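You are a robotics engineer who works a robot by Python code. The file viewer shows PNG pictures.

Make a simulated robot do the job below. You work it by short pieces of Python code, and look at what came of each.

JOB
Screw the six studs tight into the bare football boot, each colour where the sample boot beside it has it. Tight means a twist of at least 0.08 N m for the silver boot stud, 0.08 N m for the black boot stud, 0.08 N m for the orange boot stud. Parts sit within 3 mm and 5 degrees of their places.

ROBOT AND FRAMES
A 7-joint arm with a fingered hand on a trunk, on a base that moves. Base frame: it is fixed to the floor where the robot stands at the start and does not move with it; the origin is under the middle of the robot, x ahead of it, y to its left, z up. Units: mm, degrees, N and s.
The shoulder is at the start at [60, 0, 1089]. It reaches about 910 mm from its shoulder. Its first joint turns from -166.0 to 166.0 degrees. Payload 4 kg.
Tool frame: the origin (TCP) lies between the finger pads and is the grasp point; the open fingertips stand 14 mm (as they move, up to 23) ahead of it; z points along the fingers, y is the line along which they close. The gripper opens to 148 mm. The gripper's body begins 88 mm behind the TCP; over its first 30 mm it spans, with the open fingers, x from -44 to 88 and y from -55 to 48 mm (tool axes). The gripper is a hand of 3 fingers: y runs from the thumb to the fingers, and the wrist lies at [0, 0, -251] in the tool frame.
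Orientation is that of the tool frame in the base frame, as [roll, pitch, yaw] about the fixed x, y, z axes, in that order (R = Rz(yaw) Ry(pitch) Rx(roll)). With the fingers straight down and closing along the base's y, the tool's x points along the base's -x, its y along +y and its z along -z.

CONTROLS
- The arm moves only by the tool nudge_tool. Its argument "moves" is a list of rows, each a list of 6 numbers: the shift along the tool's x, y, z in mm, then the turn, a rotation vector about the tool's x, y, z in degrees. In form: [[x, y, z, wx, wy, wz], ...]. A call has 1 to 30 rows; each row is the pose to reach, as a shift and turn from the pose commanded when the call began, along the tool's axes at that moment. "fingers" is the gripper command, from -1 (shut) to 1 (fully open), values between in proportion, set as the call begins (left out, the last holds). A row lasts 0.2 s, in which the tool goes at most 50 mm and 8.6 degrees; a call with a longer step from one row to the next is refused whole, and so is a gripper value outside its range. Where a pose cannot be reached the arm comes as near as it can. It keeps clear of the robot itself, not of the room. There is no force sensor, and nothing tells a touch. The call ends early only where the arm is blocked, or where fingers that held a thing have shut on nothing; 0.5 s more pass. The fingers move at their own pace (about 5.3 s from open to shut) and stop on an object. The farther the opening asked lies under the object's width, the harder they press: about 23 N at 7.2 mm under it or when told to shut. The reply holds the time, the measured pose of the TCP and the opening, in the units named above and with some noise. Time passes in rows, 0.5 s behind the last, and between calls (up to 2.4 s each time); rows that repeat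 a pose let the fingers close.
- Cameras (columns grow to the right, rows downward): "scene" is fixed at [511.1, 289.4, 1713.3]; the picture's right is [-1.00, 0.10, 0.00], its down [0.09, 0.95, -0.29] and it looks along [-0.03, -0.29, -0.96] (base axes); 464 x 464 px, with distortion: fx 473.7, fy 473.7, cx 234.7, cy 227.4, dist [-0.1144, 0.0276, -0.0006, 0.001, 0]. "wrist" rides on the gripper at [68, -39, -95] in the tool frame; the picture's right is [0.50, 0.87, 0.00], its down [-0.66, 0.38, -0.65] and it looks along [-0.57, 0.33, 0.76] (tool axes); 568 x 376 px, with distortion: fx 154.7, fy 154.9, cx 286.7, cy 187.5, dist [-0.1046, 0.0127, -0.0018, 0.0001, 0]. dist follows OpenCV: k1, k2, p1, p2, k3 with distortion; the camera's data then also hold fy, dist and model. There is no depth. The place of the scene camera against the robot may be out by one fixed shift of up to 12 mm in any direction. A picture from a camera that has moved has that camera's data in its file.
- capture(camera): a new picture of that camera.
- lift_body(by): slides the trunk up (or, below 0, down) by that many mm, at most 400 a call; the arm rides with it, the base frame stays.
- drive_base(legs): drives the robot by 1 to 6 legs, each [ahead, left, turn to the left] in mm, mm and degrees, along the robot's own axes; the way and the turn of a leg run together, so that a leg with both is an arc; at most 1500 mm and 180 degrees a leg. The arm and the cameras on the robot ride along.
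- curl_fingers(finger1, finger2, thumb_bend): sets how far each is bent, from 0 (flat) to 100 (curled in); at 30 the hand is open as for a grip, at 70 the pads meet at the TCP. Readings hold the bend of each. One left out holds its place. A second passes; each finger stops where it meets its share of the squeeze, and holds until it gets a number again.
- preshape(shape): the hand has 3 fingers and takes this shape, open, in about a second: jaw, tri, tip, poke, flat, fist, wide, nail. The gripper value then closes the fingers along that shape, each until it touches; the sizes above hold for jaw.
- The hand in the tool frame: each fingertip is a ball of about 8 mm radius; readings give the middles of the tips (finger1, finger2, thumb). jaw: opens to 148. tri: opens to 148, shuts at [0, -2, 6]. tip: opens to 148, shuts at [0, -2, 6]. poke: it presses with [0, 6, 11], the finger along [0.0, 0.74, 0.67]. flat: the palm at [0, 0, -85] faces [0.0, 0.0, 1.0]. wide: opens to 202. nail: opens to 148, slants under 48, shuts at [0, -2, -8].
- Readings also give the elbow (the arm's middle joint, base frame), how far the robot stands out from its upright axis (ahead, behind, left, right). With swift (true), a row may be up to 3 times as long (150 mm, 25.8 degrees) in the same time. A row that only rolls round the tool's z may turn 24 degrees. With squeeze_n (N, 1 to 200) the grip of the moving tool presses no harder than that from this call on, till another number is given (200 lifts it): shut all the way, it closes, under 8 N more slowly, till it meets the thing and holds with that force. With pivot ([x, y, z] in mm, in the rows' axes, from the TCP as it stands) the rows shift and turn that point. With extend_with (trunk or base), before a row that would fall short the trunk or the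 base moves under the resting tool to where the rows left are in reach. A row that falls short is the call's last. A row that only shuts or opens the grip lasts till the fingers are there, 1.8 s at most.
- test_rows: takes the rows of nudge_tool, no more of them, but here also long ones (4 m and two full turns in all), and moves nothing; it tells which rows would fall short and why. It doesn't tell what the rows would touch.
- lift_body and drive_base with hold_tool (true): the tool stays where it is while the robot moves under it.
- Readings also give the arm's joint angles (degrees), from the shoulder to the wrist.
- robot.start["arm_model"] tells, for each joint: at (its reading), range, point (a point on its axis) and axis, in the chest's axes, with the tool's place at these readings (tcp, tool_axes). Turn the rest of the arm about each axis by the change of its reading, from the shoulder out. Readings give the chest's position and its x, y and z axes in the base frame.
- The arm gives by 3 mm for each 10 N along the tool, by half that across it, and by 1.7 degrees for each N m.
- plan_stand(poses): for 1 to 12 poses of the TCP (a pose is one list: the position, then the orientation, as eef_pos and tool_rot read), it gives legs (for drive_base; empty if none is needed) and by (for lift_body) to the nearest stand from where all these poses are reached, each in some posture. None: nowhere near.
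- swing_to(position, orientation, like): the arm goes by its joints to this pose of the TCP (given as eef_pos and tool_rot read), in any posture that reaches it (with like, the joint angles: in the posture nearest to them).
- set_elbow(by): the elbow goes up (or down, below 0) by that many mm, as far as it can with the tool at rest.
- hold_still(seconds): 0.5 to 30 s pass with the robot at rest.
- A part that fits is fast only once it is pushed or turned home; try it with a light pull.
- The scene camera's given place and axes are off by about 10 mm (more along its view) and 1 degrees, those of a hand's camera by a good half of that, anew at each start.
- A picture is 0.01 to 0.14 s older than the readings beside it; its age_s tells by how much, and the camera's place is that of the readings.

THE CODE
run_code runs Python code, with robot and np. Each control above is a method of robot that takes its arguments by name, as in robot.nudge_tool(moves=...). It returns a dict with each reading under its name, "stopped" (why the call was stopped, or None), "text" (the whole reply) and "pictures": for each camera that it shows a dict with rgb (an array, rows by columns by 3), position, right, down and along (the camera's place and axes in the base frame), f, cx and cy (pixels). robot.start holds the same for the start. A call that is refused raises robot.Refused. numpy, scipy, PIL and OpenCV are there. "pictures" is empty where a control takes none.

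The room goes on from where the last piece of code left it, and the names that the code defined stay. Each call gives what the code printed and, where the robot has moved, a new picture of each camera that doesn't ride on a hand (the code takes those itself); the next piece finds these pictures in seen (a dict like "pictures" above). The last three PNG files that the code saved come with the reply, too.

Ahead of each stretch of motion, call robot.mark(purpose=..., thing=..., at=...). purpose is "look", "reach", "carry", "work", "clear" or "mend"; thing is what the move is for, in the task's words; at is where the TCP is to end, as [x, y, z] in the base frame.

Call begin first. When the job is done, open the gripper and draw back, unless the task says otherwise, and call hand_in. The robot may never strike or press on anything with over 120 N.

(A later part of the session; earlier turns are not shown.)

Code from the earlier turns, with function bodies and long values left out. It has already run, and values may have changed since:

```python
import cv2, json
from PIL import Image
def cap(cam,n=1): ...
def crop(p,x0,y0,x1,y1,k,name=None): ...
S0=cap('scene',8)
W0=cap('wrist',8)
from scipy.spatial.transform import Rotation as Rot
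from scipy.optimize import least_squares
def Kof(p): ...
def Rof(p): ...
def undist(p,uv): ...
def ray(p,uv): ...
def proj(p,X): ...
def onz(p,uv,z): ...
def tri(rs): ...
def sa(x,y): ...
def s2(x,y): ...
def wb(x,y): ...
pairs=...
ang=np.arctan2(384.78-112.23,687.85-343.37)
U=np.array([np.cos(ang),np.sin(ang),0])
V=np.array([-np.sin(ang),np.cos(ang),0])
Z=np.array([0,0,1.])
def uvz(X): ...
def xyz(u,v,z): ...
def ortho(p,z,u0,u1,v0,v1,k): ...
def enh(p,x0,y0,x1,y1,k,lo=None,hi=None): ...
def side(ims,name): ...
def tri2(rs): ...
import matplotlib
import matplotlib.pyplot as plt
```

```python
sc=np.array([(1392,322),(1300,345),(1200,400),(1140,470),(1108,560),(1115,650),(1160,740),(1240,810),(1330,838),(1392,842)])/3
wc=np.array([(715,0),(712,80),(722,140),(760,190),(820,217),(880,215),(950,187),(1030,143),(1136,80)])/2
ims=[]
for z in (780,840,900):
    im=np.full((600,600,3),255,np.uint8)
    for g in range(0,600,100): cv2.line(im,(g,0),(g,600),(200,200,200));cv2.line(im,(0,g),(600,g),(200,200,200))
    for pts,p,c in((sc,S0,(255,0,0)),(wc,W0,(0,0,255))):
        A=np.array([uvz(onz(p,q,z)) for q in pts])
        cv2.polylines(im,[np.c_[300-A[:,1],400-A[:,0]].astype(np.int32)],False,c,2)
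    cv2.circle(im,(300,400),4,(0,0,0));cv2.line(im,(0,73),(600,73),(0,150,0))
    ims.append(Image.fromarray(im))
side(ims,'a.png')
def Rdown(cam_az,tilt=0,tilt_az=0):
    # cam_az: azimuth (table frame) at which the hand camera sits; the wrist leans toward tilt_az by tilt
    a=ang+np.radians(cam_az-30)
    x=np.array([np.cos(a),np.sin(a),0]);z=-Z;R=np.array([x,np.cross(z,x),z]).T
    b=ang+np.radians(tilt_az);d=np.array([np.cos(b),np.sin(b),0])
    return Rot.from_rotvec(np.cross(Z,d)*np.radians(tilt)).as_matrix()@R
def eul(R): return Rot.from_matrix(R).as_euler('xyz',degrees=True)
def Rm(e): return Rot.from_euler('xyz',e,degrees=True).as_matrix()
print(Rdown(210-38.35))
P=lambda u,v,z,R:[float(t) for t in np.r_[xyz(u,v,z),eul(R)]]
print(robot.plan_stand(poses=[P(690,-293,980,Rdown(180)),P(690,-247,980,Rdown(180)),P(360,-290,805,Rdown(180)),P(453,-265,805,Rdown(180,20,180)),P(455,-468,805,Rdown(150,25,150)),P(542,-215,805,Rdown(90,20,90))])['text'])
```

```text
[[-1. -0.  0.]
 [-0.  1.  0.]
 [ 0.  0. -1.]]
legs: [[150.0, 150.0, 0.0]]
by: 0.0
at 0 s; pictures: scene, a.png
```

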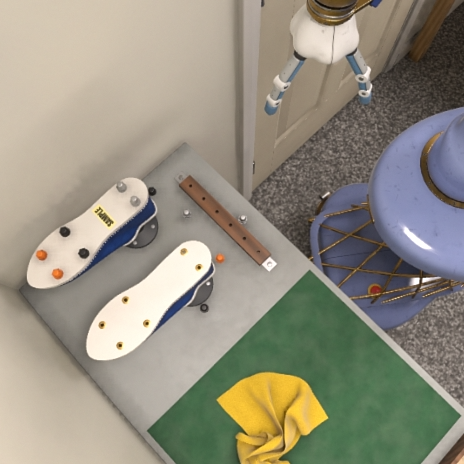

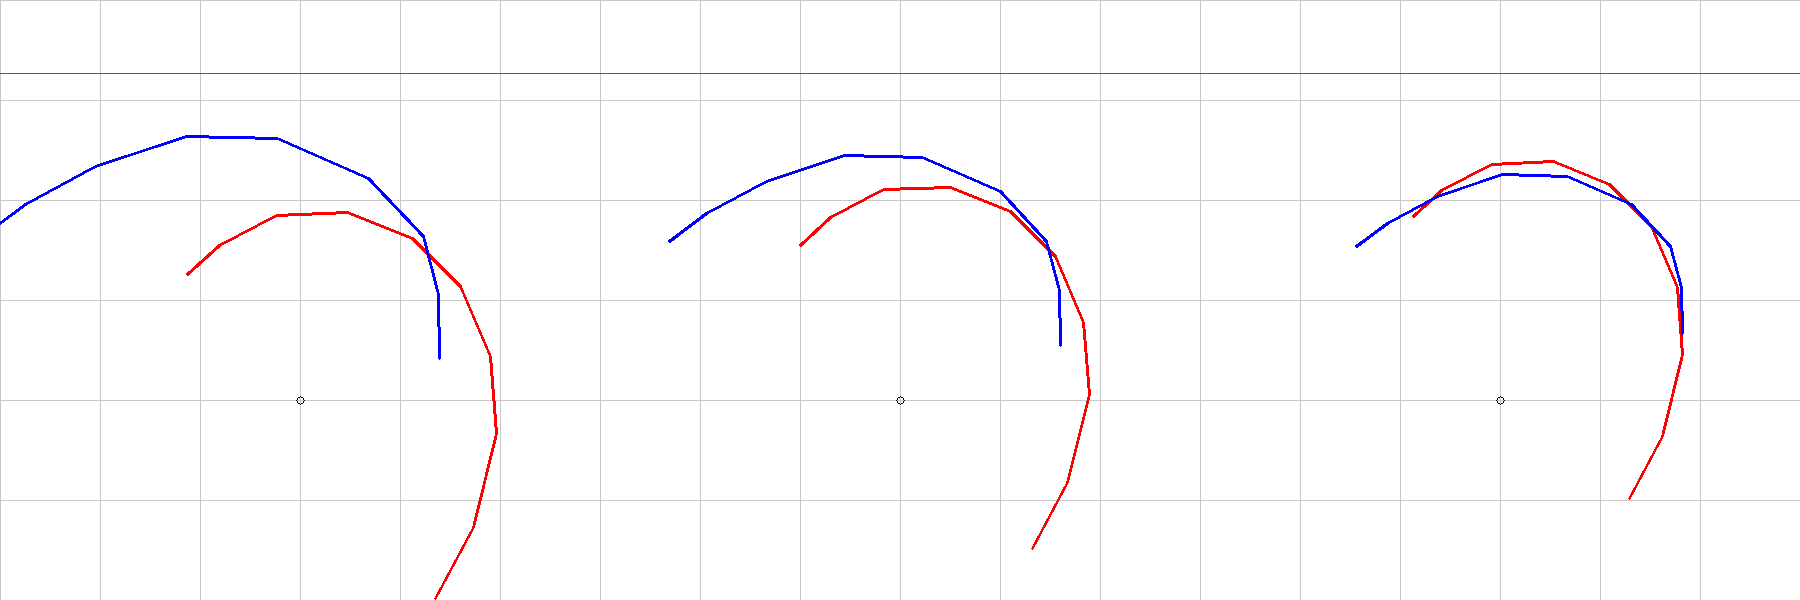

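```python
rs=[robot.capture(camera='wrist') for _ in range(4)]
print(rs[0].keys())
for r in rs: print(r['pictures']['wrist']['position'],r['pictures']['wrist']['along']*1000,r['pictures']['wrist']['age_s'])
print(np.std(rs[0]['pictures']['wrist']['rgb'].astype(float)-rs[1]['pictures']['wrist']['rgb']))
AM=robot.start['arm_model']
def fk(q,chest):
    T=np.eye(4);pts=[]
    for i in range(7):
        a=np.array(AM['axis'][i]);a/=np.linalg.norm(a);p=np.array(AM['point'][i])
        pts.append(T[:3,:3]@p+T[:3,3]+chest)
        R=Rot.from_rotvec(a*np.radians(q[i]-AM['at'][i])).as_matrix()
        M=np.eye(4);M[:3,:3]=R;M[:3,3]=p-R@p;T=T@M
    return T[:3,:3]@np.array(AM['tcp'])+T[:3,3]+chest,T[:3,:3]@np.array(AM['tool_axes']).T,np.array(pts)
def ik(p,R,chest,q0):
    def f(q):
        a,b,_=fk(q,chest);return np.r_[a-p,300*Rot.from_matrix(b@R.T).as_rotvec(),0.01*(q-q0)]
    lo,hi=np.array(AM['range']).T
    s=least_squares(f,np.clip(q0,lo+1,hi-1),bounds=(lo,hi));return s.x,np.linalg.norm(s.fun[:6])
q0=np.array(AM['at'])
ch=xyz(90,-10,1089)
for n,pp,R in [('S1',(436,-379,805),Rdown(180)),('S2',(360,-290,805),Rdown(120)),('hR',(508,-289,950),Rdown(180)),('tR',(690,-293,980),Rdown(180)),('tL',(690,-247,950),Rdown(180)),('O1',(453,-265,805),Rdown(180,20,180)),('B1',(455,-468,805),Rdown(150,25,150)),('B2',(542,-215,805),Rdown(90,20,90))]:
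    q,e=ik(xyz(*pp),R,ch,q0);print(n,q.round(),round(e,2),uvz(fk(q,ch)[2][3]).round())
```

```text
dict_keys(['stopped', 'text', 'taken', 'pictures'])
[ 280.4 -144.8 1196.2] [ 567.5  326.3 -756. ] 0.121
[ 280.4 -144.8 1196.2] [ 567.5  326.3 -756. ] 0.121
[ 280.4 -144.8 1196.2] [ 567.5  326.3 -756. ] 0.121
[ 280.4 -144.8 1196.2] [ 567.5  326.3 -756. ] 0.121
1.1400161816284717
S1 [   2.   42.  -10.  108.   13.   31. -119.] 0.0 [ 327. -214. 1314.]
S2 [ -9.  33. -20. 133.  36.  19. -81.] 0.0 [ 317. -162. 1352.]
hR [ -22.   26.  -20.  106.   11.   51. -102.] 0.0 [ 302. -110. 1378.]
tR [-22.  51. -16.  54.  13.  76. -90.] 0.01 [ 407. -138. 1273.]
tL [-27.  49. -16.  64.  13.  69. -87.] 0.0 [ 406. -112. 1284.]
O1 [ 27.  36.  24. 135.  -9.  -3. -99.] 0.01 [ 243. -247. 1341.]
B1 [  34.   45.   18.  111.    9.    4. -101.] 0.01 [ 226. -295. 1302.]
B2 [-64.  53. -47. 115.  39.  25. -12.] 0.0 [ 404.   53. 1272.]
at 0 s; pictures: none, as the robot has not moved
```

```python
LOG=[];V_={}
def brief(r):
    LOG.append(r)
    R=Rm(r['tool_rot'])
    print('t',r['time_s'],'uvz',uvz(r['eef_pos']),'rot',r['tool_rot'],'w',r['grip_width'],'q',r['joint angles'],'stop',r['stopped'])
def shot(name,n=3):
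    p=cap('wrist',n);p['r']=LOG[-1];V_[name]=p;return p
W0['r']=robot.start;V_['w0']=W0
robot.mark(purpose='reach',thing='silver boot stud',at=[425,-58,1101])
r=robot.drive_base(legs=[[77,48,0]]);brief(r);print(r['text'])
p=shot('w1');crop(p,0,0,568,376,2,'a.png');crop(p,200,95,380,255,8,'b.png')
```

```text
t 1.2 uvz [ 296.77 -308.25 1099.5 ] rot [-180.0, -0.1, -179.9] w 148.0 q [-18.7, -9.7, -34.7, 117.8, -5.9, 70.4, -103.6] stop None
time_s: 1.2
eef_pos: [424.0, -57.6, 1099.5]
tool_rot: [-180.0, -0.1, -179.9]
grip_width: 148.0
shape: jaw
bend: [30.0, 30.0, 30.0]
fingertips: [[70.9, 41.1, 5.8], [-71.0, 40.7, 5.9], [-0.3, -82.0, 5.9]]
joint angles: [-18.7, -9.7, -34.7, 117.8, -5.9, 70.4, -103.6]
elbow: [118.9, 19.1, 1425.8]
trunk travel left (down, up): [-524.0, 66.0]
robot x, y, heading: [76.1, 51.0, 0.1]
stands out: [430.0, 335.0, 325.0, 286.0]
chest position: [75.8, 48.5, 1089.7]
chest axes: [[1.0, 0.0018, 0.0004], [-0.0018, 1.0, 0.0001], [-0.0004, -0.0001, 1.0]]
at 1 s; pictures: scene, a.png, b.png
```

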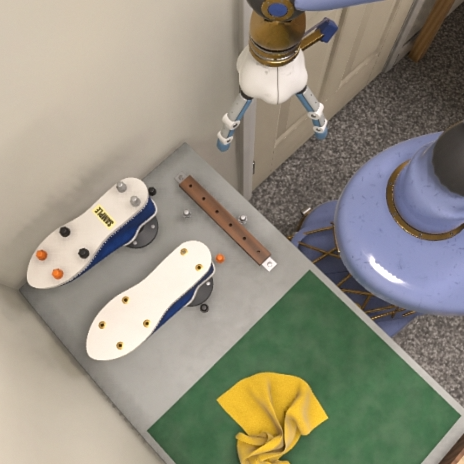

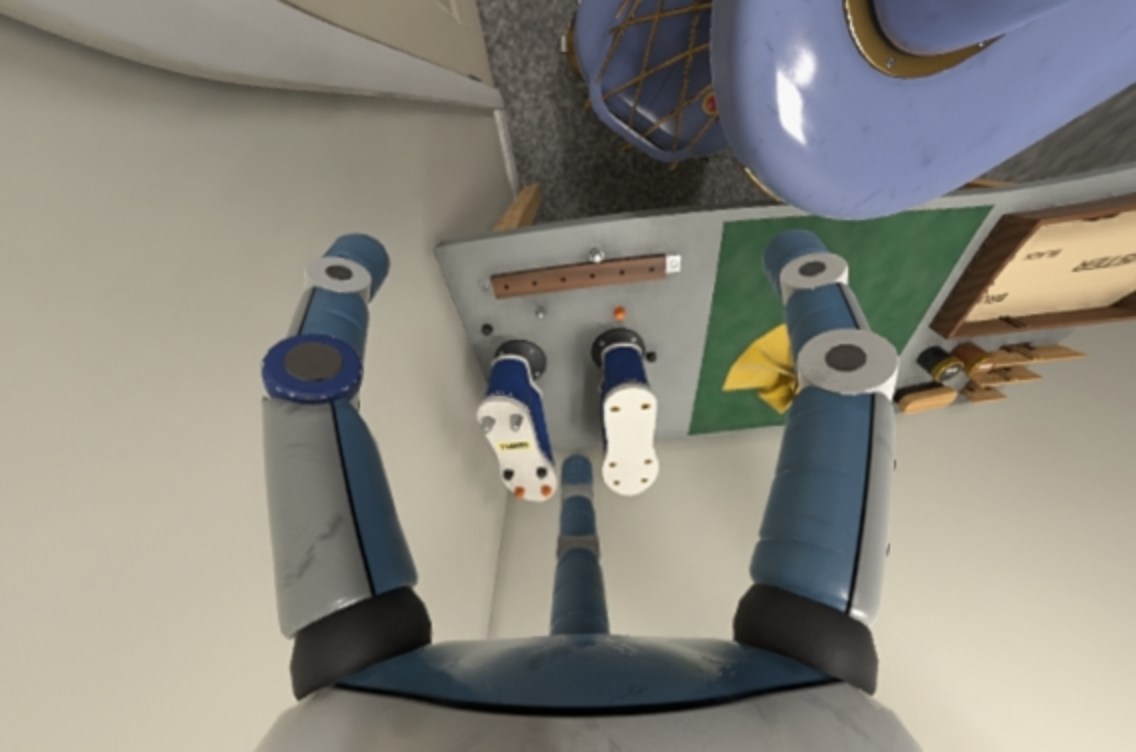

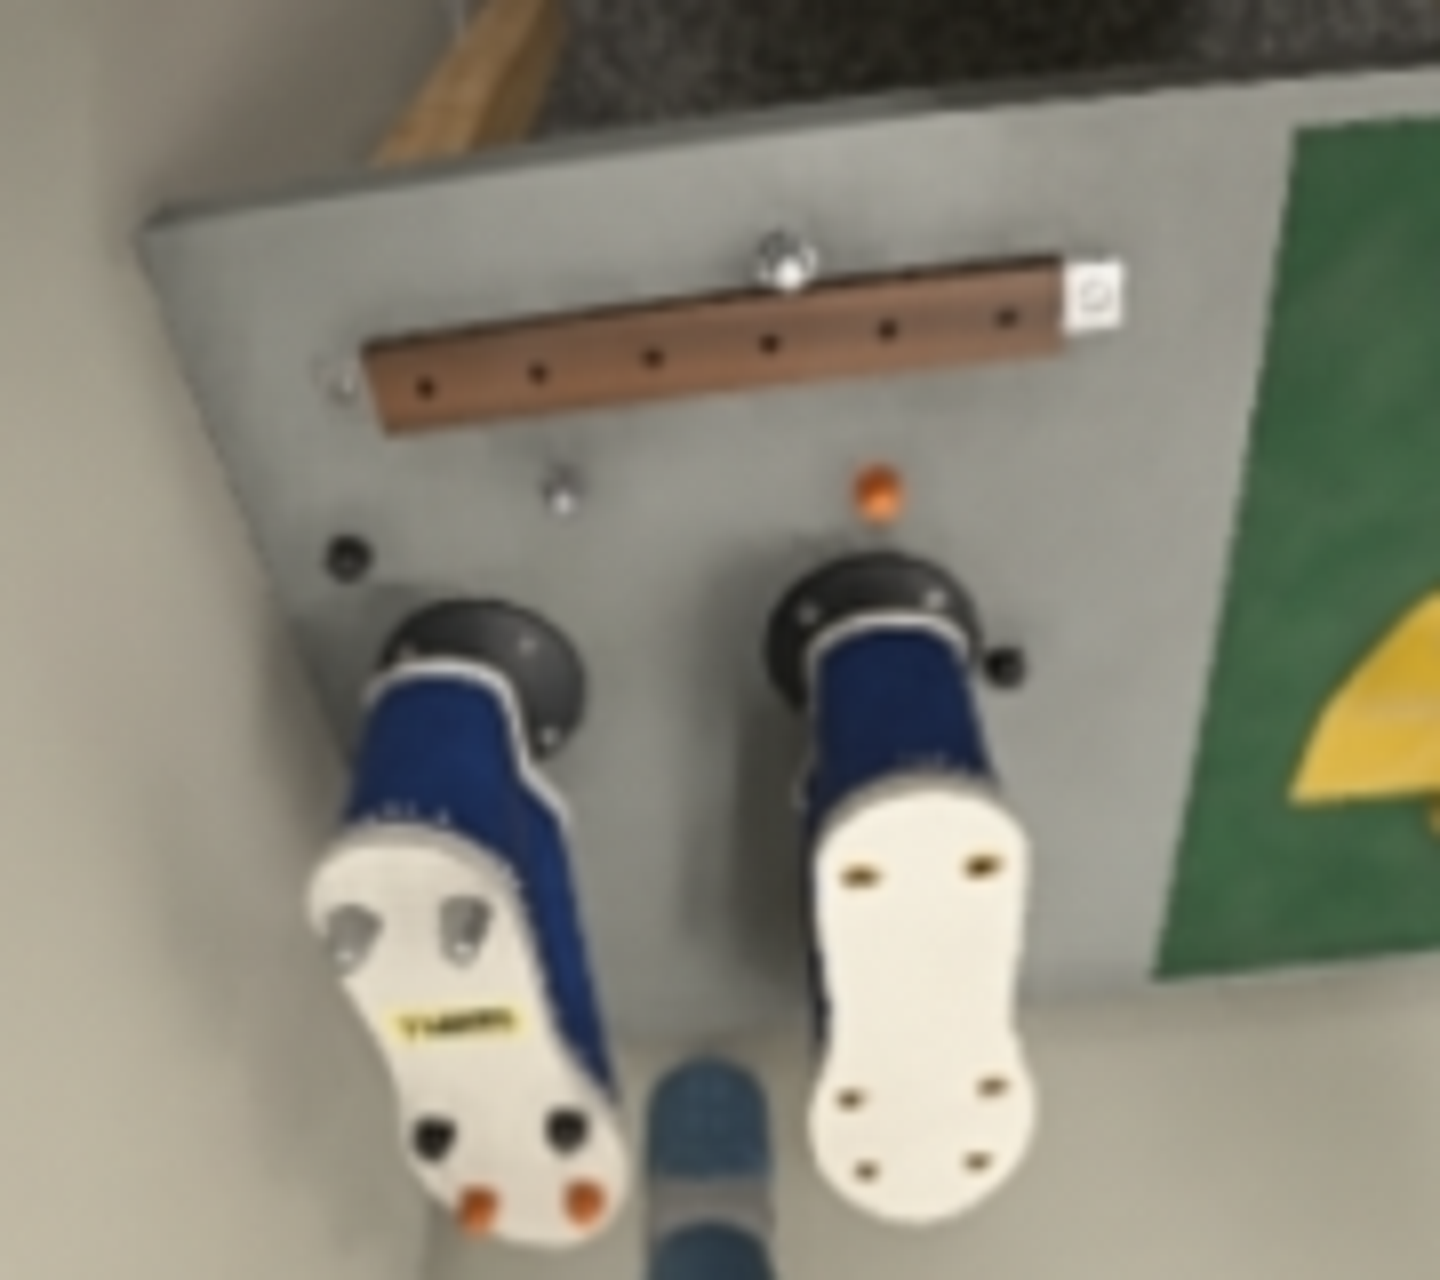

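```python
CMD={'p':np.array([423.8,-57.6,1100.5]),'R':Rm([180,-0.05,-179.9])}
def fval(w): return float(np.clip(w/74.-1,-1,1))
def rows_of(poses):
    p0,R0=CMD['p'],CMD['R'];out=[];prev=np.zeros(3)
    for p,R in poses:
        w=Rot.from_matrix(R0.T@R).as_rotvec(degrees=True);n=np.linalg.norm(w)
        if n>1e-6:
            alt=w/n*(n-360)
            if np.linalg.norm(alt-prev)<np.linalg.norm(w-prev): w=alt
        prev=w
        out.append([float(t) for t in np.r_[R0.T@(p-p0),w]])
    return out
def path(wps,step=35,rstep=8):
    p0,R0=CMD['p'],CMD['R'];out=[]
    for w in wps:
        p,R=w[0],w[1];st=w[2] if len(w)>2 else step
        if R is None:R=R0
        rv=Rot.from_matrix(R0.T@R).as_rotvec()
        n=max(1,int(np.ceil(max(np.linalg.norm(p-p0)/st,np.degrees(np.linalg.norm(rv))/rstep)-1e-9)))
        for i in range(1,n+1): out.append((p0+(p-p0)*i/n,R0@Rot.from_rotvec(rv*i/n).as_matrix()))
        p0,R0=p,R
    return out
def run(poses,w=None,**kw):
    if w is not None: kw['fingers']=fval(w)
    r=robot.nudge_tool(moves=rows_of(poses),**kw)
    CMD['p'],CMD['R']=poses[-1][0].copy(),poses[-1][1].copy()
    r['cmd']=(CMD['p'].copy(),CMD['R'].copy());r.pop('pictures',None)
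    brief(r)
    print('   meas-cmd',uvz(np.array(r['eef_pos'])-CMD['p']),uvz(Rot.from_matrix(Rm(r['tool_rot'])@CMD['R'].T).as_rotvec(degrees=True)),'tips',r['fingertips'],'chest',r['chest position'])
    if r['stopped']: print(r['text'])
    return r
robot.mark(purpose='reach',thing='silver boot stud',at=list(xyz(436,-379,805)))
r=run(path([(xyz(395,-360,965),Rdown(195))],step=18),w=44);print(r['text'])
p=shot('w2');crop(p,0,0,568,376,2,'a.png');crop(p,170,70,400,280,6,'b.png')
```

```text
t 3.6 uvz [ 395.34 -360.48  964.8 ] rot [-180.0, -0.3, -156.7] w 43.2 q [-13.6, 20.3, -30.6, 112.7, 12.9, 50.6, -136.8] stop None
   meas-cmd [ 0.34 -0.48 -0.2 ] [ 0.08  0.29 -0.05] tips [[21.8, 13.1, 4.8], [-22.2, 12.8, 5.0], [-0.2, -28.7, 4.9]] chest [75.9, 48.6, 1089.7]
time_s: 3.6
eef_pos: [533.7, -37.4, 964.8]
tool_rot: [-180.0, -0.3, -156.7]
grip_width: 43.2
shape: jaw
bend: [61.0, 61.0, 58.0]
fingertips: [[21.8, 13.1, 4.8], [-22.2, 12.8, 5.0], [-0.2, -28.7, 4.9]]
joint angles: [-13.6, 20.3, -30.6, 112.7, 12.9, 50.6, -136.8]
elbow: [281.1, 64.3, 1395.7]
joints allow a turn about the tool's z of: [350.0, -40.0]
trunk travel left (down, up): [-524.0, 66.0]
robot x, y, heading: [76.1, 51.0, 0.1]
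stands out: [513.0, 334.0, 325.0, 286.0]
chest position: [75.9, 48.6, 1089.7]
chest axes: [[1.0, 0.0017, 0.0003], [-0.0017, 1.0, 0.0], [-0.0003, 0.0, 1.0]]
at 4 s; pictures: scene, a.png, b.png
```

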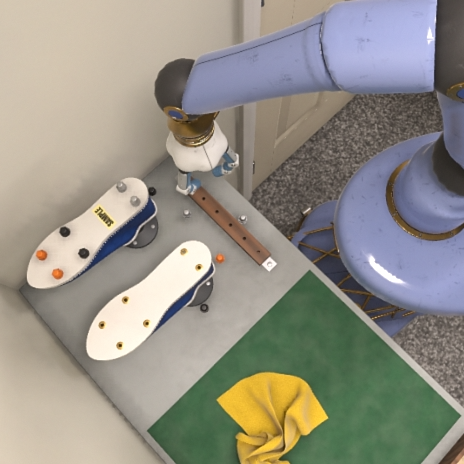

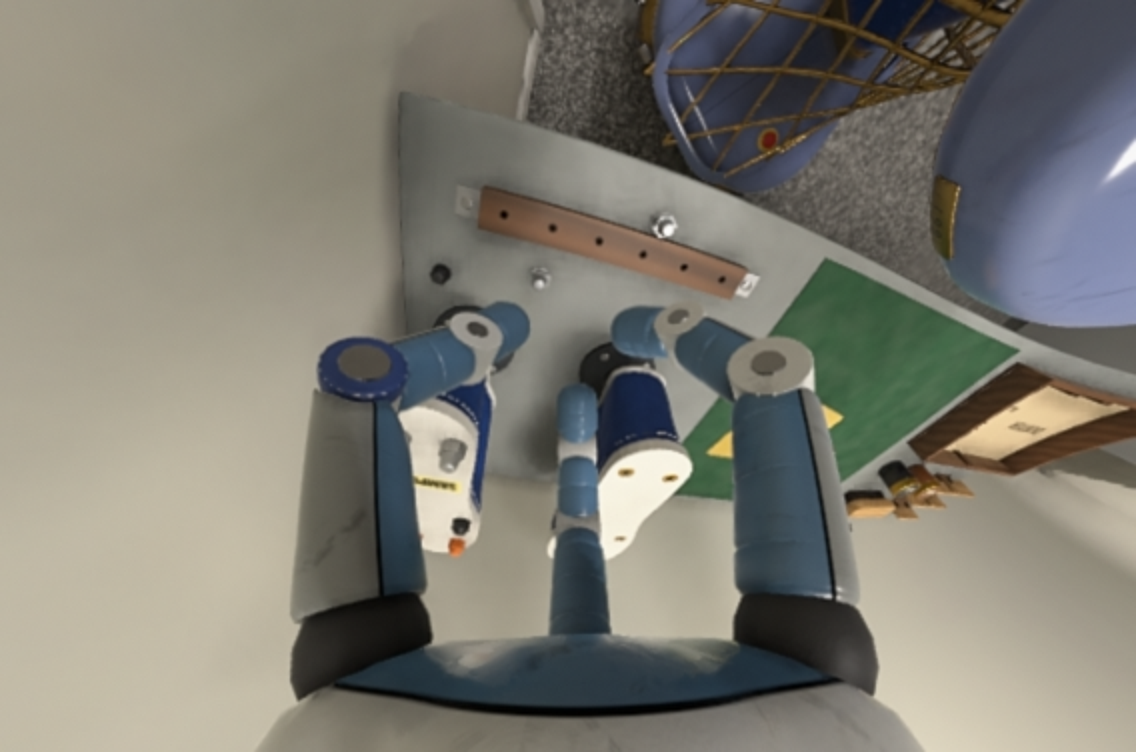

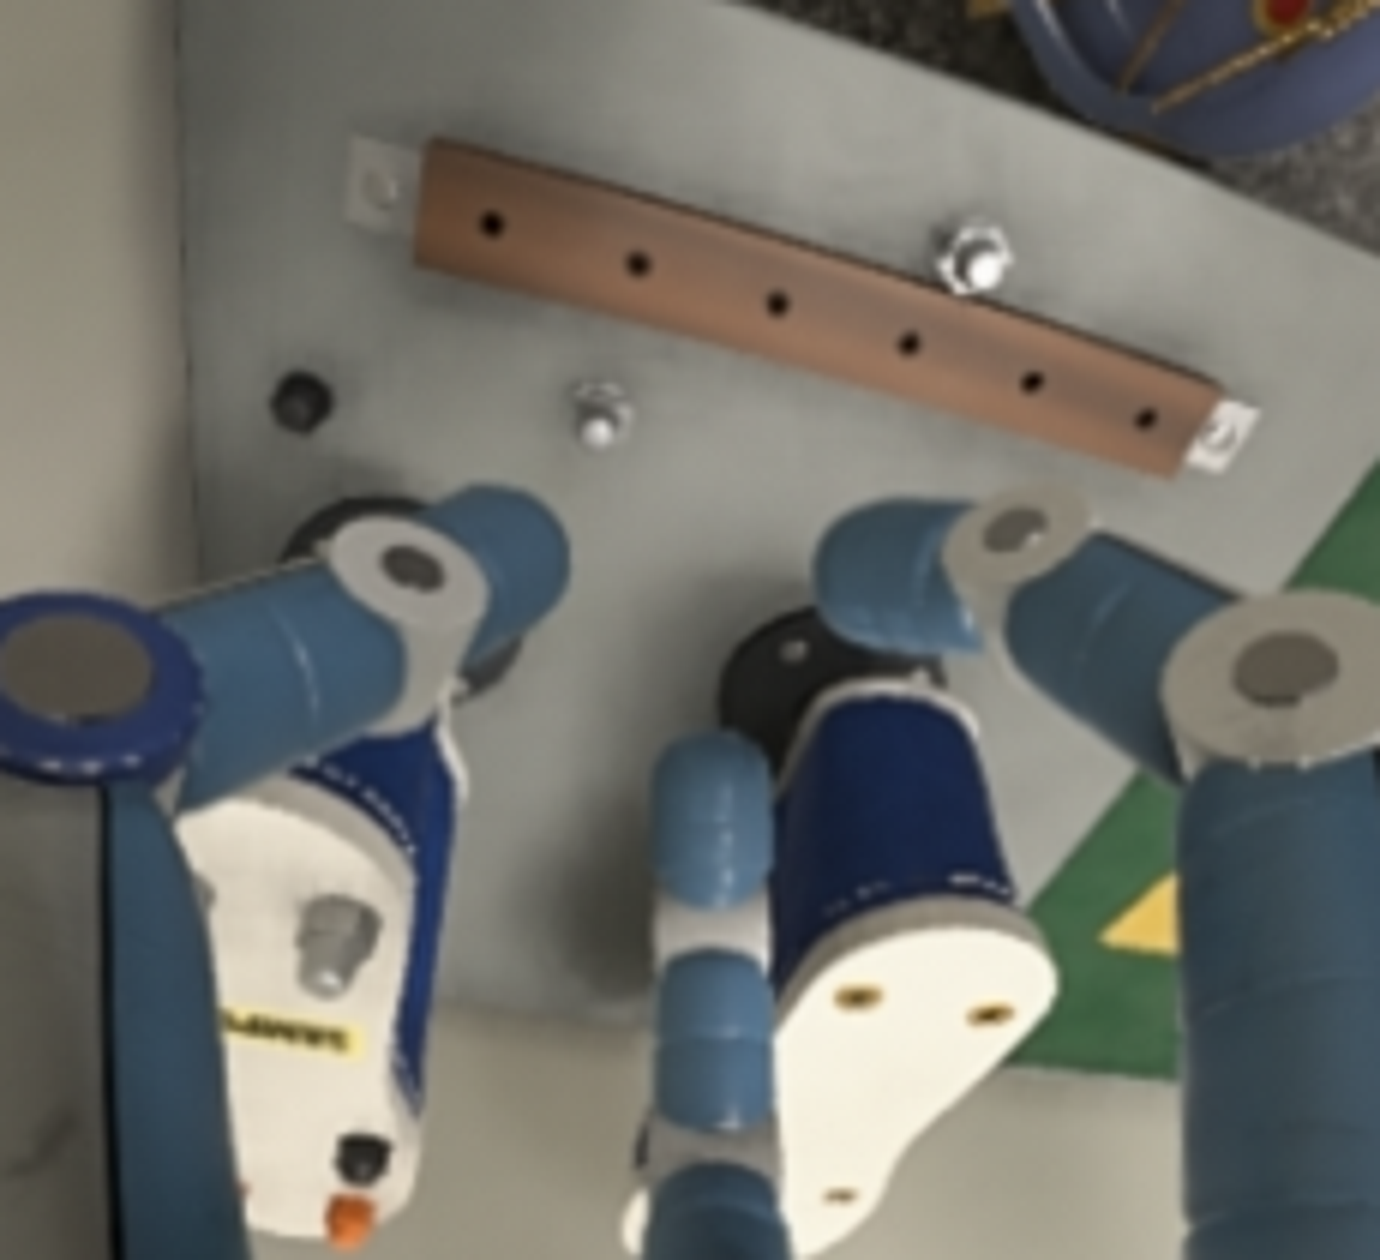

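```python
def blob(p,uv,rad,ch=None,it=4,rad_y=None,thr=0.15):
    # centroid of a dark blob against a locally fitted plane background
    img=p['rgb'].mean(2) if ch is None else p['rgb'][...,ch]
    c=np.array(uv,float);ry=rad if rad_y is None else rad_y
    for _ in range(it):
        g=np.arange(-1.3,1.3001,0.05);gx,gy=np.meshgrid(g,g);rr=np.hypot(gx,gy)
        a=cv2.remap(img.astype(np.float32),(c[0]+gx*rad).astype(np.float32),(c[1]+gy*ry).astype(np.float32),cv2.INTER_CUBIC)
        m=(rr>1)&(rr<1.3);A=np.c_[np.ones(m.sum()),gx[m],gy[m]];k=np.linalg.lstsq(A,a[m],rcond=None)[0]
        d=(k[0]+k[1]*gx+k[2]*gy-a)*(rr<=1);d=np.clip(d-thr*d.max(),0,None)
        c=c+np.array([(d*gx).sum()*rad,(d*gy).sum()*ry])/d.sum()
    return c
def sock(p,uv,rad,ry=None):
    # centre of the brass ring: area centroid of the clipped blue deficit
    img=p['rgb'][...,2].astype(np.float32);c=np.array(uv,float);ry=rad if ry is None else ry
    for _ in range(4):
        g=np.arange(-1.2,1.2001,0.03);gx,gy=np.meshgrid(g,g);rr=np.hypot(gx,gy)
        a=cv2.remap(img,(c[0]+gx*rad).astype(np.float32),(c[1]+gy*ry).astype(np.float32),cv2.INTER_CUBIC)
        bg=np.median(a[(rr>1)&(rr<1.2)]);d=np.clip(bg-a-12,0,50)*(rr<=1)
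        c=c+np.array([(d*gx).sum()*rad,(d*gy).sum()*ry])/d.sum()
    return c
X0={k:tri([ray(S0,a),ray(W0,b)])[0] for k,(a,b) in pairs.items()}
OBS={'S':{},'w0':{},'w1':{},'w2':{}}
RK=['r%d'%i for i in range(1,7)];SK=['hR','hL','mR','mL','tR','tL']
def cc(x0,y0,k): return lambda x,y:np.array([x0+(x+.5)/k-.5,y0+(y+.5)/k-.5])
c1=cc(200,95,8);c2=cc(170,70,6)
for k,a,b in zip(RK,[(426,388),(539,373),(653,358),(770,343),(888,329),(1007,317)],[(491,224),(638,264),(778,303),(909,343),(1032,381),(1146,418)]):
    OBS['S'][k]=blob(S0,pairs[k][0],3.2);OBS['w0'][k]=blob(W0,pairs[k][1],2.3);OBS['w1'][k]=blob(V_['w1'],c1(*a),2.5);OBS['w2'][k]=blob(V_['w2'],c2(*b),3.5)
del OBS['S']['r6']
for k,a in zip(SK,[(860,876),(982,866),(850,1098),(992,1086),(866,1171),(976,1161)]):
    OBS['S'][k]=sock(S0,pairs[k][0],6);OBS['w0'][k]=sock(W0,pairs[k][1],3.2,2.5);OBS['w1'][k]=sock(V_['w1'],c1(*a),3.7,2.8)
OBS['w2']['hR']=sock(V_['w2'],c2(858,997),6,4);OBS['w2']['hL']=sock(V_['w2'],c2(990,1014),6,4)
for k,a,b in [('S1',(564,501),(598,430)),('S2',(789,272),(985,268))]:
    OBS['S'][k]=np.array(pairs[k][0]);OBS['w1'][k]=c1(*a);OBS['w2'][k]=c2(*b)
# nominal hand camera in the tool frame
def camtool(p):
    r=p['r'];R=Rm(r['tool_rot']);return R.T@(p['position']-np.array(r['eef_pos'])),R.T@Rof(p)
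for k in V_: print(k,*camtool(V_[k]),sep='\n')
```

```text
w0
[ 67.57 -38.4  -95.28]
[[ 0.5  -0.65 -0.57]
 [ 0.87  0.38  0.33]
 [ 0.   -0.66  0.75]]
w1
[ 66.63 -37.18 -96.68]
[[ 0.5  -0.65 -0.57]
 [ 0.87  0.38  0.33]
 [ 0.   -0.66  0.75]]
w2
[ 67.6  -38.5  -95.45]
[[ 0.5  -0.66 -0.57]
 [ 0.87  0.38  0.33]
 [ 0.   -0.65  0.76]]
at 4 s; pictures: none, as the robot has not moved
```

```python
C0=np.array([67.6,-38.45,-95.35]);RC0=Rot.from_matrix([camtool(V_[k])[1] for k in('w0','w2')]).mean().as_matrix()
CAL={'c':C0.copy(),'R':RC0.copy()}
def mkcam(p,pos,R,cal=None):
    cal=cal or CAL;q=dict(p);M=R@cal['R'];q['position']=pos+R@cal['c'];q['right'],q['down'],q['along']=M.T;return q
def toolcam(p,cal=None): return mkcam(p,np.zeros(3),np.eye(3),cal)
def sph(cam,c,r,n=72):
    d=c-cam['position'];L=np.linalg.norm(d);d=d/L;a=np.cross(cam['down'],d);a/=np.linalg.norm(a);b=np.cross(d,a)
    t=np.linspace(0,2*np.pi,n,endpoint=False);rr=r*np.sqrt(1-r*r/L/L)
    return c-d*r*r/L+rr*(np.outer(np.cos(t),a)+np.outer(np.sin(t),b))
def overlay(p,box,k,curves=(),pts=(),gain=1,gamma=1):
    x0,y0,x1,y1=box
    q={'rgb':255*(np.clip(p['rgb']*gain,0,255)/255)**gamma}
    a=np.array(crop(q,x0,y0,x1,y1,k))
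    T=lambda c:np.round(((np.array(c)-[x0,y0]+.5)*k-.5)*16).astype(np.int32)
    for c in curves:
        col=(255,0,0)
        if isinstance(c,tuple):c,col=c
        cv2.polylines(a,[T(c)],True,col,1,cv2.LINE_AA,4)
    for c in pts: cv2.circle(a,tuple(int(t) for t in T(c)),40,(0,255,0),-1,cv2.LINE_AA,4)
    return Image.fromarray(a)
for n,f,box,k in(('w0','a.png',(150,100,430,260),5),('w2','b.png',(225,135,350,230),11)):
    p=V_[n];tc=toolcam(p)
    overlay(p,box,k,[proj(tc,sph(tc,np.array(t),8)) for t in p['r']['fingertips']]).save(f)
```

```text
at 4 s; pictures: a.png, b.png
```

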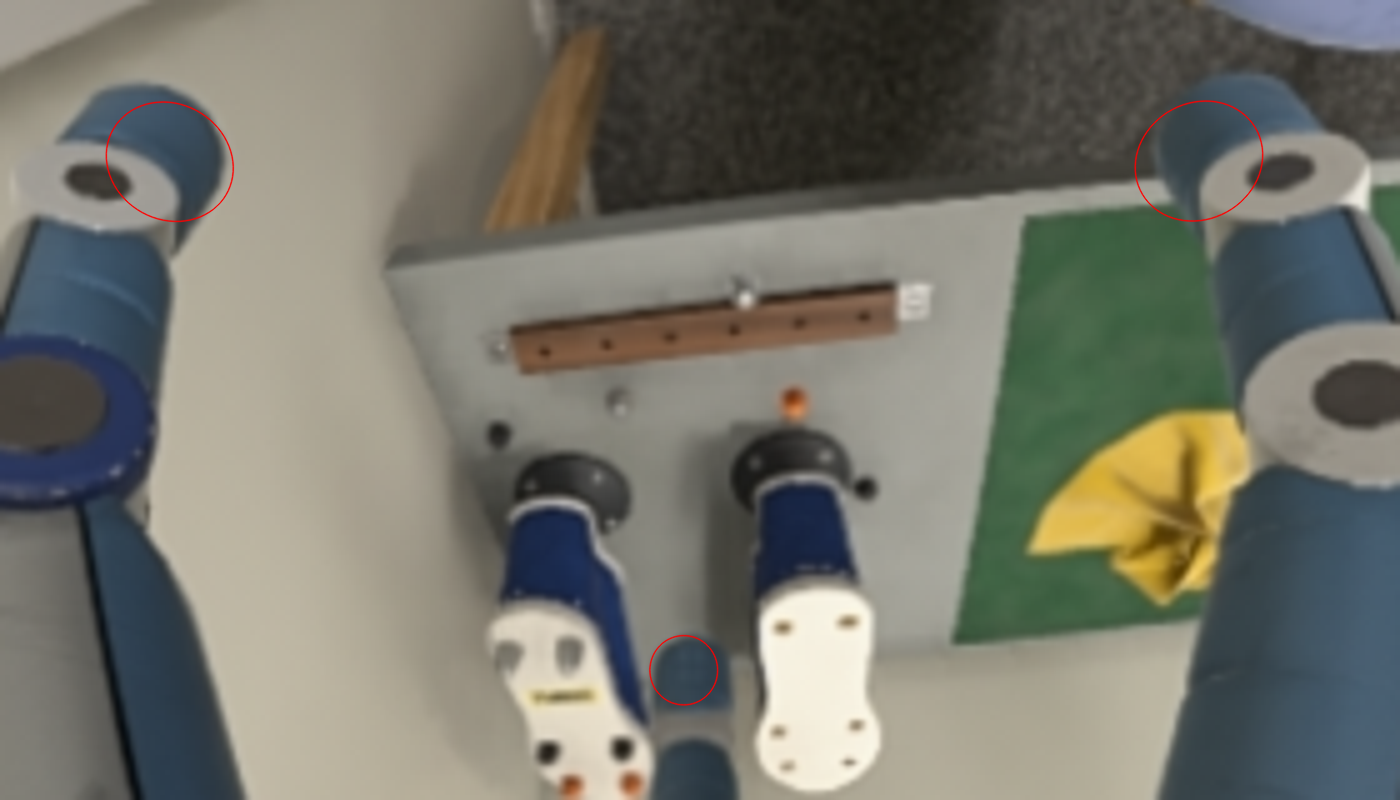

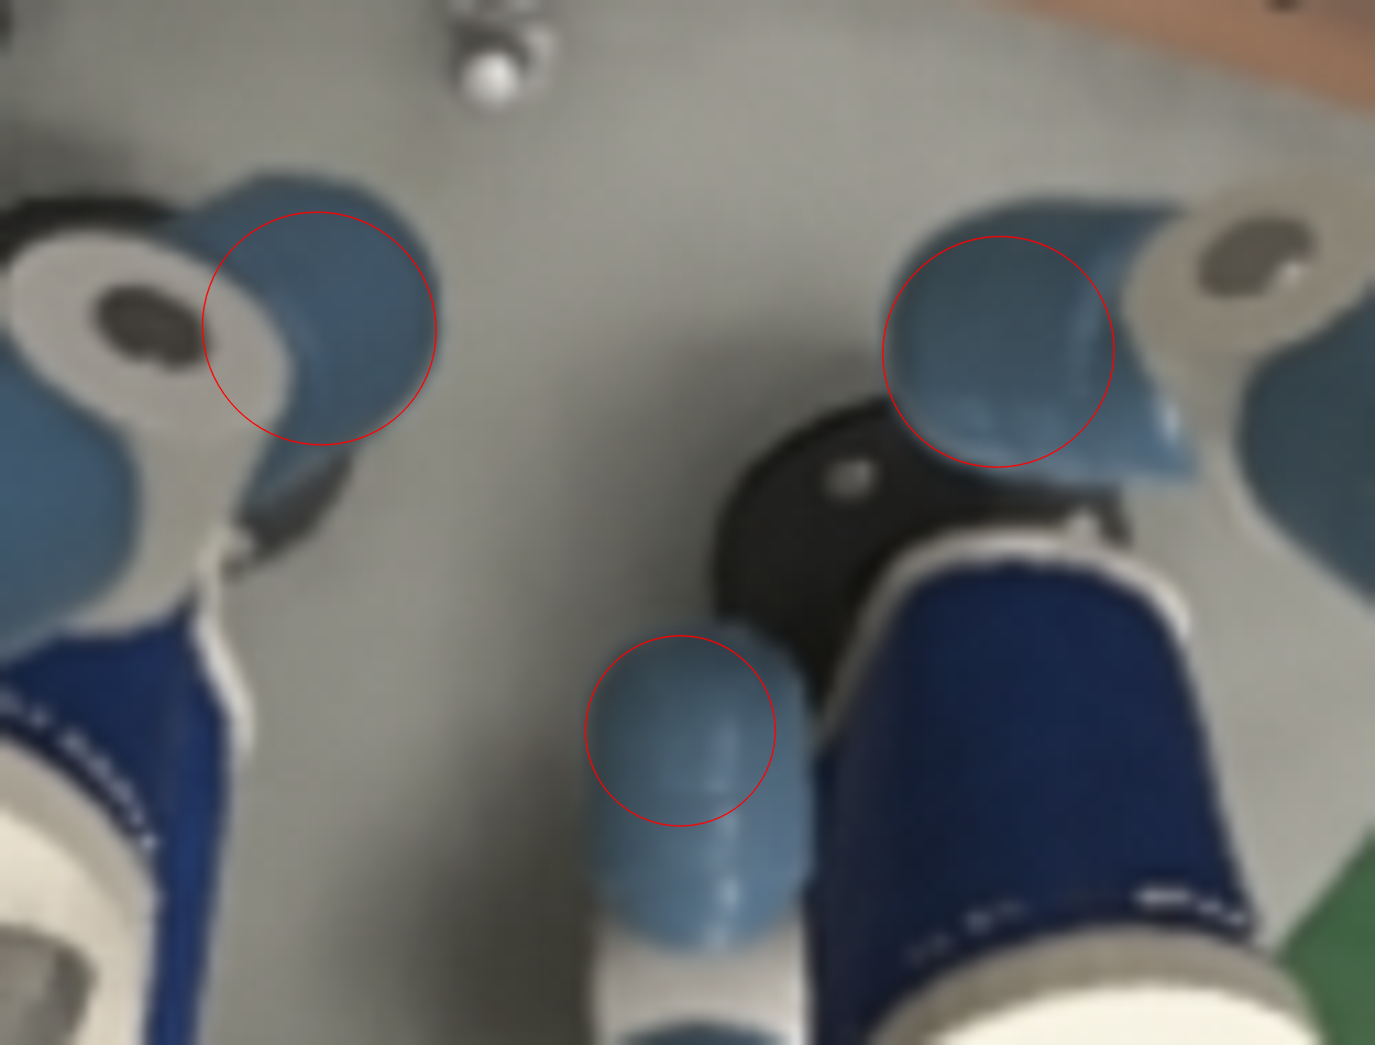

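```python
def edges(p,c,angs,r0,r1):
    img=p['rgb'].astype(np.float32);out=[]
    for a in np.radians(angs):
        rr=np.arange(r0,r1,0.1);xs=(c[0]+rr*np.cos(a)).astype(np.float32)[None];ys=(c[1]-rr*np.sin(a)).astype(np.float32)[None]
        v=cv2.remap(img,xs,ys,cv2.INTER_CUBIC)[0]
        from scipy.ndimage import gaussian_filter1d as gf
        g=np.linalg.norm(gf(v,5,axis=0,order=1,mode='nearest'),axis=1);i=g.argmax()
        if 3<i<len(rr)-4: out.append((xs[0,i],ys[0,i]))
    return np.array(out)
ca=cc(150,100,5);cb=cc(225,135,11)
TIPS=[('w0',0,edges(W0,ca(1225,142),range(85,200,10),10,18)),('w0',1,edges(W0,ca(692,675),range(10,175,12),5,11)),('w0',2,edges(W0,ca(152,153),range(-15,100,10),10,18)),
('w2',0,edges(V_['w2'],cb(1020,338),list(range(100,200,10))+[220,230,240,250],9,16)),('w2',1,edges(V_['w2'],cb(697,735),range(0,185,12),7,13.5)),('w2',2,edges(V_['w2'],cb(305,312),range(-50,110,10),9,16))]
def vpose(n):
    r=V_[n]['r'];p=V_[n]
    Rmeas=Rof(p)@RC0.T;pm=p['position']-Rmeas@C0
    if 'cmd' in r and not p.get('contact'):
        return 0.5*(pm+r['cmd'][0]),Rot.from_matrix([Rmeas,r['cmd'][1]]).mean().as_matrix()
    return pm,Rmeas
def bundle(verbose=True,tipw=1/1.0):
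    global CAL,SC,PT,VP
    views=[n for n in OBS if n!='S'];cnt={}
    for n in OBS:
        for k in OBS[n]:cnt[k]=cnt.get(k,0)+1
    pts=[k for k in cnt if cnt[k]>=2];vp={n:vpose(n) for n in views}
    ini={}
    for k in pts: ini[k]=tri([ray(S0 if n=='S' else mkcam(V_[n],*vp[n]),OBS[n][k]) for n in OBS if k in OBS[n]])[0]
    tn=[(n,i,np.c_[undist(V_[n],e),np.ones(len(e))]) for n,i,e in TIPS]
    def unpack(x):
        cal={'c':C0+x[:3],'R':Rot.from_rotvec(x[3:6],degrees=True).as_matrix()@RC0}
        sc=dict(S0);sc['position']=S0['position']+x[6:9];sc['right'],sc['down'],sc['along']=(Rot.from_rotvec(x[9:12],degrees=True).as_matrix()@Rof(S0)).T
        d=x[15:15+6*len(views)].reshape(-1,6);X=x[15+6*len(views):].reshape(-1,3)
        po={n:(vp[n][0]+d[i,:3],Rot.from_rotvec(d[i,3:],degrees=True).as_matrix()@vp[n][1]) for i,n in enumerate(views)}
        return cal,sc,d,{k:ini[k]+X[i] for i,k in enumerate(pts)},po
    def f(x,rep=False):
        cal,sc,d,X,po=unpack(x);res=[x[:3]/4,x[3:6]/0.5,x[6:9]/12,x[9:12]/1]
        for i,n in enumerate(views): res+= [d[i,:3]/(1.0 if n=='w0' else 0.4),d[i,3:]/0.12]
        for n in OBS:
            ks=[k for k in OBS[n] if k in X]
            if not ks: continue
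            cam=sc if n=='S' else mkcam(V_[n],*po[n],cal)
            e=proj(cam,[X[k] for k in ks])-np.array([OBS[n][k] for k in ks])
            if rep:print(n,'rms px',np.sqrt((e**2).mean()).round(2),'max',ks[np.abs(e).max(1).argmax()],np.abs(e).max().round(2),'' if n=='S' else d[views.index(n)])
            res.append((e/np.array([0.2 if k in RK+SK else 0.5 for k in ks])[:,None]).ravel())
        res.append([(X[k][2]-795-x[13])/0.15 for k in RK]);res.append([(X[k][2]-930-x[14])/0.15 for k in SK])
        for n,i,dn in tn:
            dd=dn@cal['R'].T;dd/=np.linalg.norm(dd,axis=1)[:,None]
            e=np.linalg.norm(np.cross(np.array(V_[n]['r']['fingertips'][i])-cal['c'],dd),axis=1)-8-x[12]
            if rep:print('tip',n,i,e.mean().round(2),e.std().round(2))
            res.append(e*tipw)
        return np.concatenate(res)
    s=least_squares(f,np.zeros(15+6*len(views)+3*len(pts)),loss='soft_l1',f_scale=2,diff_step=None)
    CAL,SC,d,PT,VP=unpack(s.x);sd=np.sqrt(np.diag(np.linalg.inv(s.jac.T@s.jac)))
    if verbose:f(s.x,True)
    print('cal',s.x[:15]);print('sd ',sd[:15])
    for i,k in enumerate(pts):print(k,uvz(PT[k]),sd[15+6*len(views)+3*i:][:3])
bundle()
```

```text
S rms px 0.04 max hL 0.07 
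w0 rms px 0.05 max r6 0.11 [ 0.38  0.51  0.63  0.07 -0.09  0.03]
w1 rms px 0.08 max S1 0.28 [-0.07 -0.05 -0.03 -0.01 -0.01  0.06]
w2 rms px 0.05 max S1 0.16 [ 0.01 -0.03 -0.06  0.01  0.03 -0.06]
tip w0 0 0.22 0.95
tip w0 1 -0.3 0.27
tip w0 2 0.23 0.19
tip w2 0 0.14 0.34
tip w2 1 0.12 0.48
tip w2 2 -0.27 0.44
cal [-3.11  0.99  4.49 -0.5  -0.1   0.61 -4.89  4.31 -5.37  0.18 -1.17 -1.97  1.03 -3.29 -0.38]
sd  [0.46 0.43 0.63 0.18 0.16 0.15 4.19 4.25 3.82 0.28 0.28 0.2  0.19 1.51 1.09]
r1 [ 394.89 -417.29  791.72] [1.07 0.84 1.52]
r2 [ 396.   -377.39  791.72] [0.98 0.83 1.52]
r3 [ 397.   -337.62  791.71] [0.9  0.86 1.52]
r4 [ 398.14 -297.79  791.71] [0.85 0.92 1.52]
r5 [ 399.05 -257.98  791.71] [0.83 1.01 1.52]
hR [ 514.4  -289.73  929.64] [0.89 1.1  1.08]
hL [ 515.53 -251.98  929.64] [0.86 1.2  1.09]
mR [ 639.9  -301.19  929.62] [1.33 1.43 1.1 ]
mL [ 641.39 -247.42  929.61] [1.28 1.54 1.1 ]
tR [ 695.38 -298.48  929.61] [1.53 1.61 1.1 ]
tL [ 697.06 -252.66  929.6 ] [1.48 1.7  1.1 ]
S1 [ 442.21 -378.86  799.85] [1.3  1.06 2.36]
S2 [ 371.29 -288.45  800.28] [0.93 1.06 2.25]
r6 [ 400.16 -218.15  791.72] [0.86 1.16 1.52]
at 4 s; pictures: none, as the robot has not moved
```

```python
r=run(path([(xyz(424,-372,865),Rdown(200))],step=28))
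p=shot('w3');crop(p,0,0,568,376,2,'a.png');crop(p,150,60,420,260,5,'b.png')
```

```text
t 5.0 uvz [ 426.48 -373.01  861.3 ] rot [-179.9, 0.1, -151.7] w 44.2 q [-9.0, 35.2, -23.9, 110.6, 21.8, 38.5, -146.5] stop None
   meas-cmd [ 2.48 -1.01 -3.7 ] [-0.12 -0.08 -0.05] tips [[25.3, 15.4, 6.0], [-24.8, 14.4, 6.1], [0.6, -29.5, 5.8]] chest [76.0, 49.1, 1088.9]
at 5 s; pictures: scene, a.png, b.png
```

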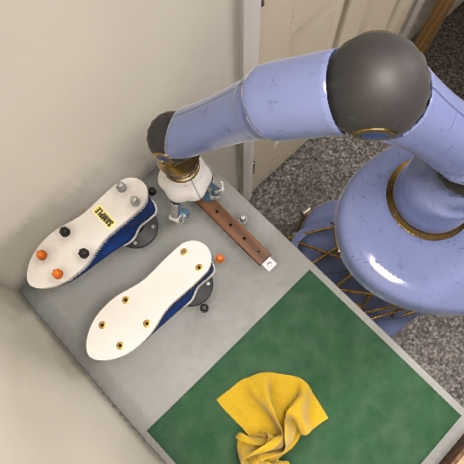

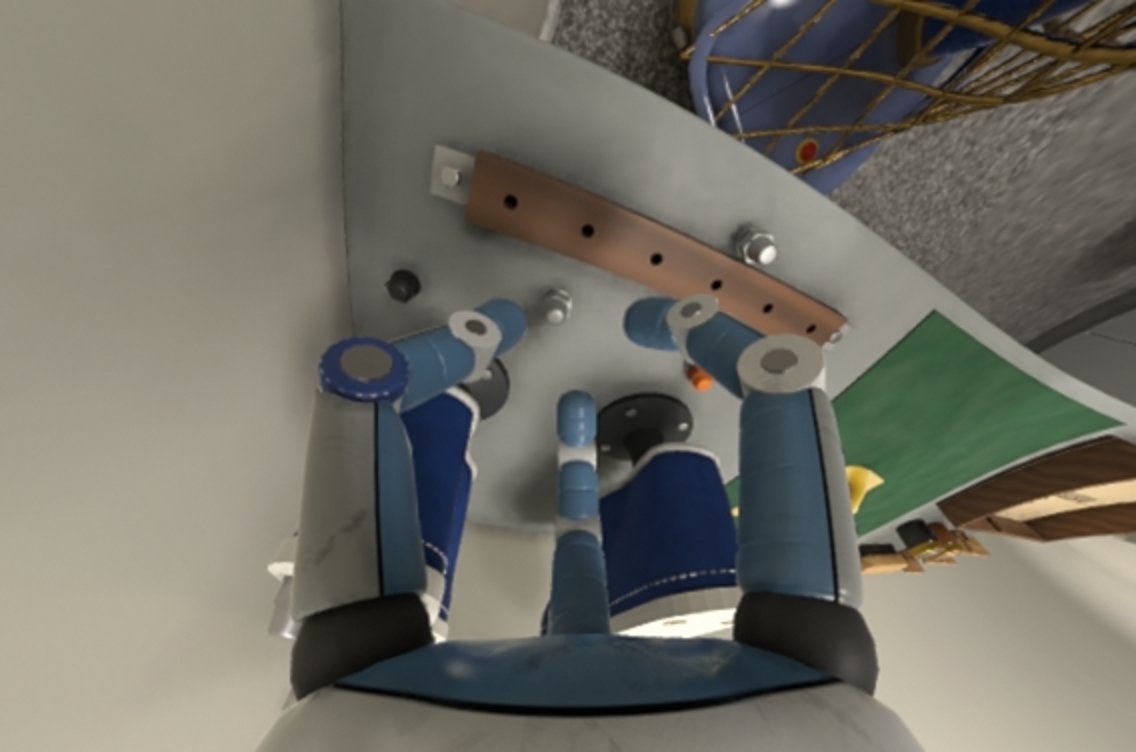

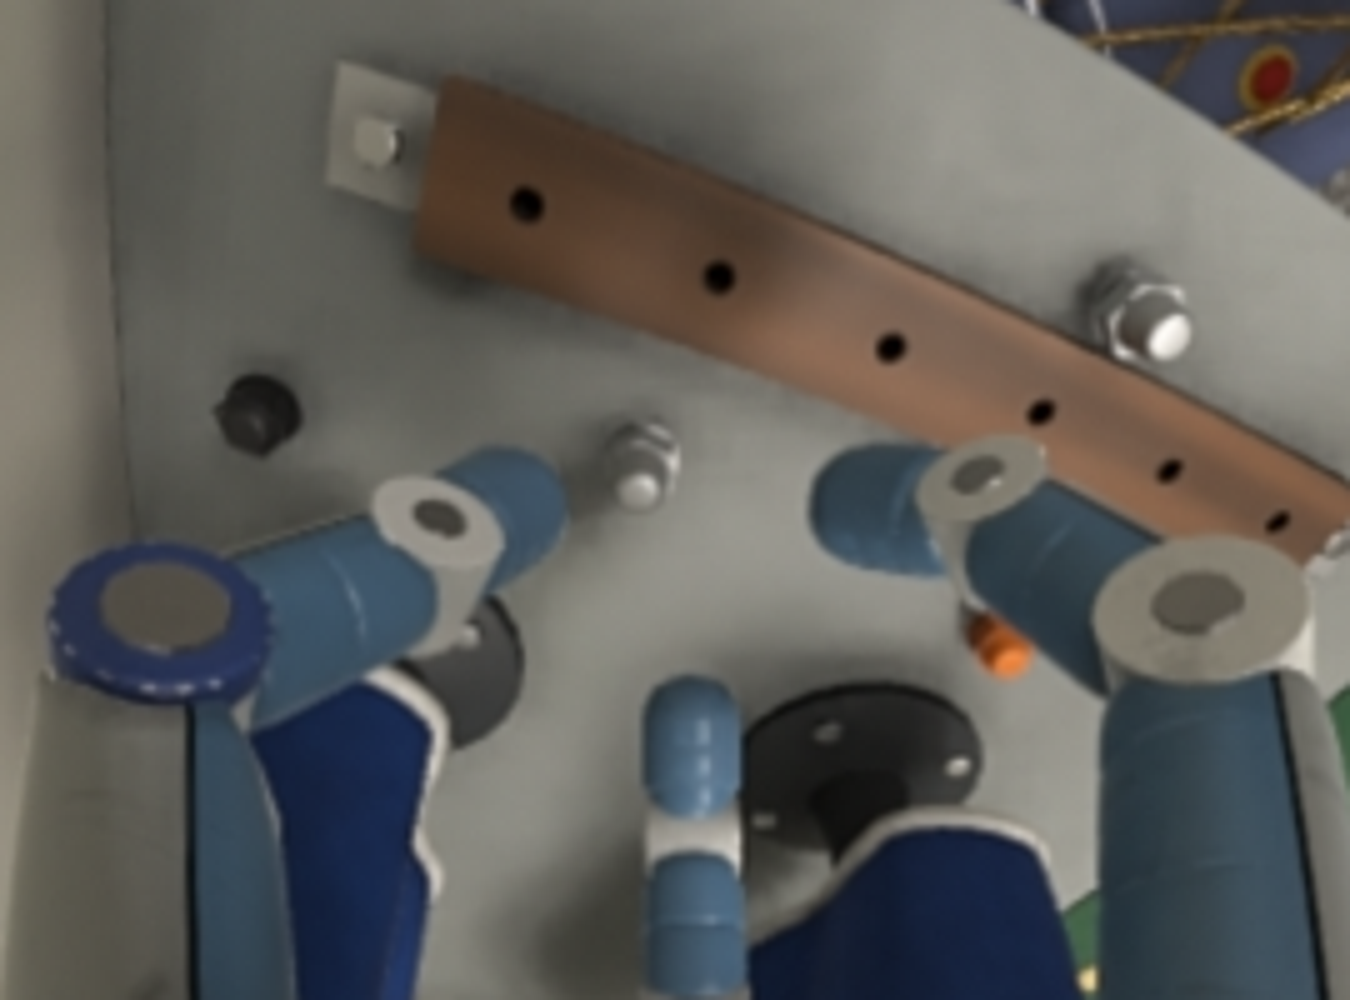

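```python
def meas(p):
    R=Rof(p)@RC0.T;return p['position']-R@C0,R
def dev(p):
    a,R=meas(p);return uvz(a-CMD['p']),uvz(Rot.from_matrix(R@CMD['R'].T).as_rotvec(degrees=True))
print(dev(V_['w3']));V_['w3a']=V_['w3']
p=shot('w3');print(dev(p))
def addobs(n,keys,show=True):
    p=V_[n];cam=mkcam(p,*vpose(n));OBS[n]={}
    for k in keys:
        c=proj(cam,PT[k])[0];t=np.linspace(0,2*np.pi,24);rad=3.2 if k in RK else 6
        ring=proj(cam,PT[k]+rad*np.c_[np.cos(t),np.sin(t),0*t]);ex=(ring.max(0)-ring.min(0))/2;cen=(ring.max(0)+ring.min(0))/2
        o=blob(p,c,ex[0]+2,rad_y=ex[1]+2) if k in RK else sock(p,c,ex[0]+2.5,ex[1]+2.5)
        OBS[n][k]=o-(cen-c)
        if show:print(k,OBS[n][k]-c)
addobs('w3a',RK);del OBS['w3a']
addobs('w3',RK)
side([crop(p,185,120,225,160,12),crop(p,258,132,298,172,12),crop(p,357,102,397,142,12)],'a.png')
crop(p,0,0,568,376,2,'b.png')
```

```text
(array([ 3.26, -0.79, -2.33]), array([-0.14,  0.09, -0.01]))
(array([ 3.26, -0.79, -2.33]), array([-0.14,  0.09, -0.01]))
r1 [1.56 1.  ]
r2 [1.41 0.84]
r3 [1.2  0.84]
r4 [1.19 0.69]
r5 [1.08 0.74]
r6 [1.05 0.62]
r1 [1.58 0.99]
r2 [1.4  0.85]
r3 [1.2  0.85]
r4 [1.19 0.69]
r5 [1.07 0.74]
r6 [1.04 0.63]
at 5 s; pictures: a.png, b.png
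```

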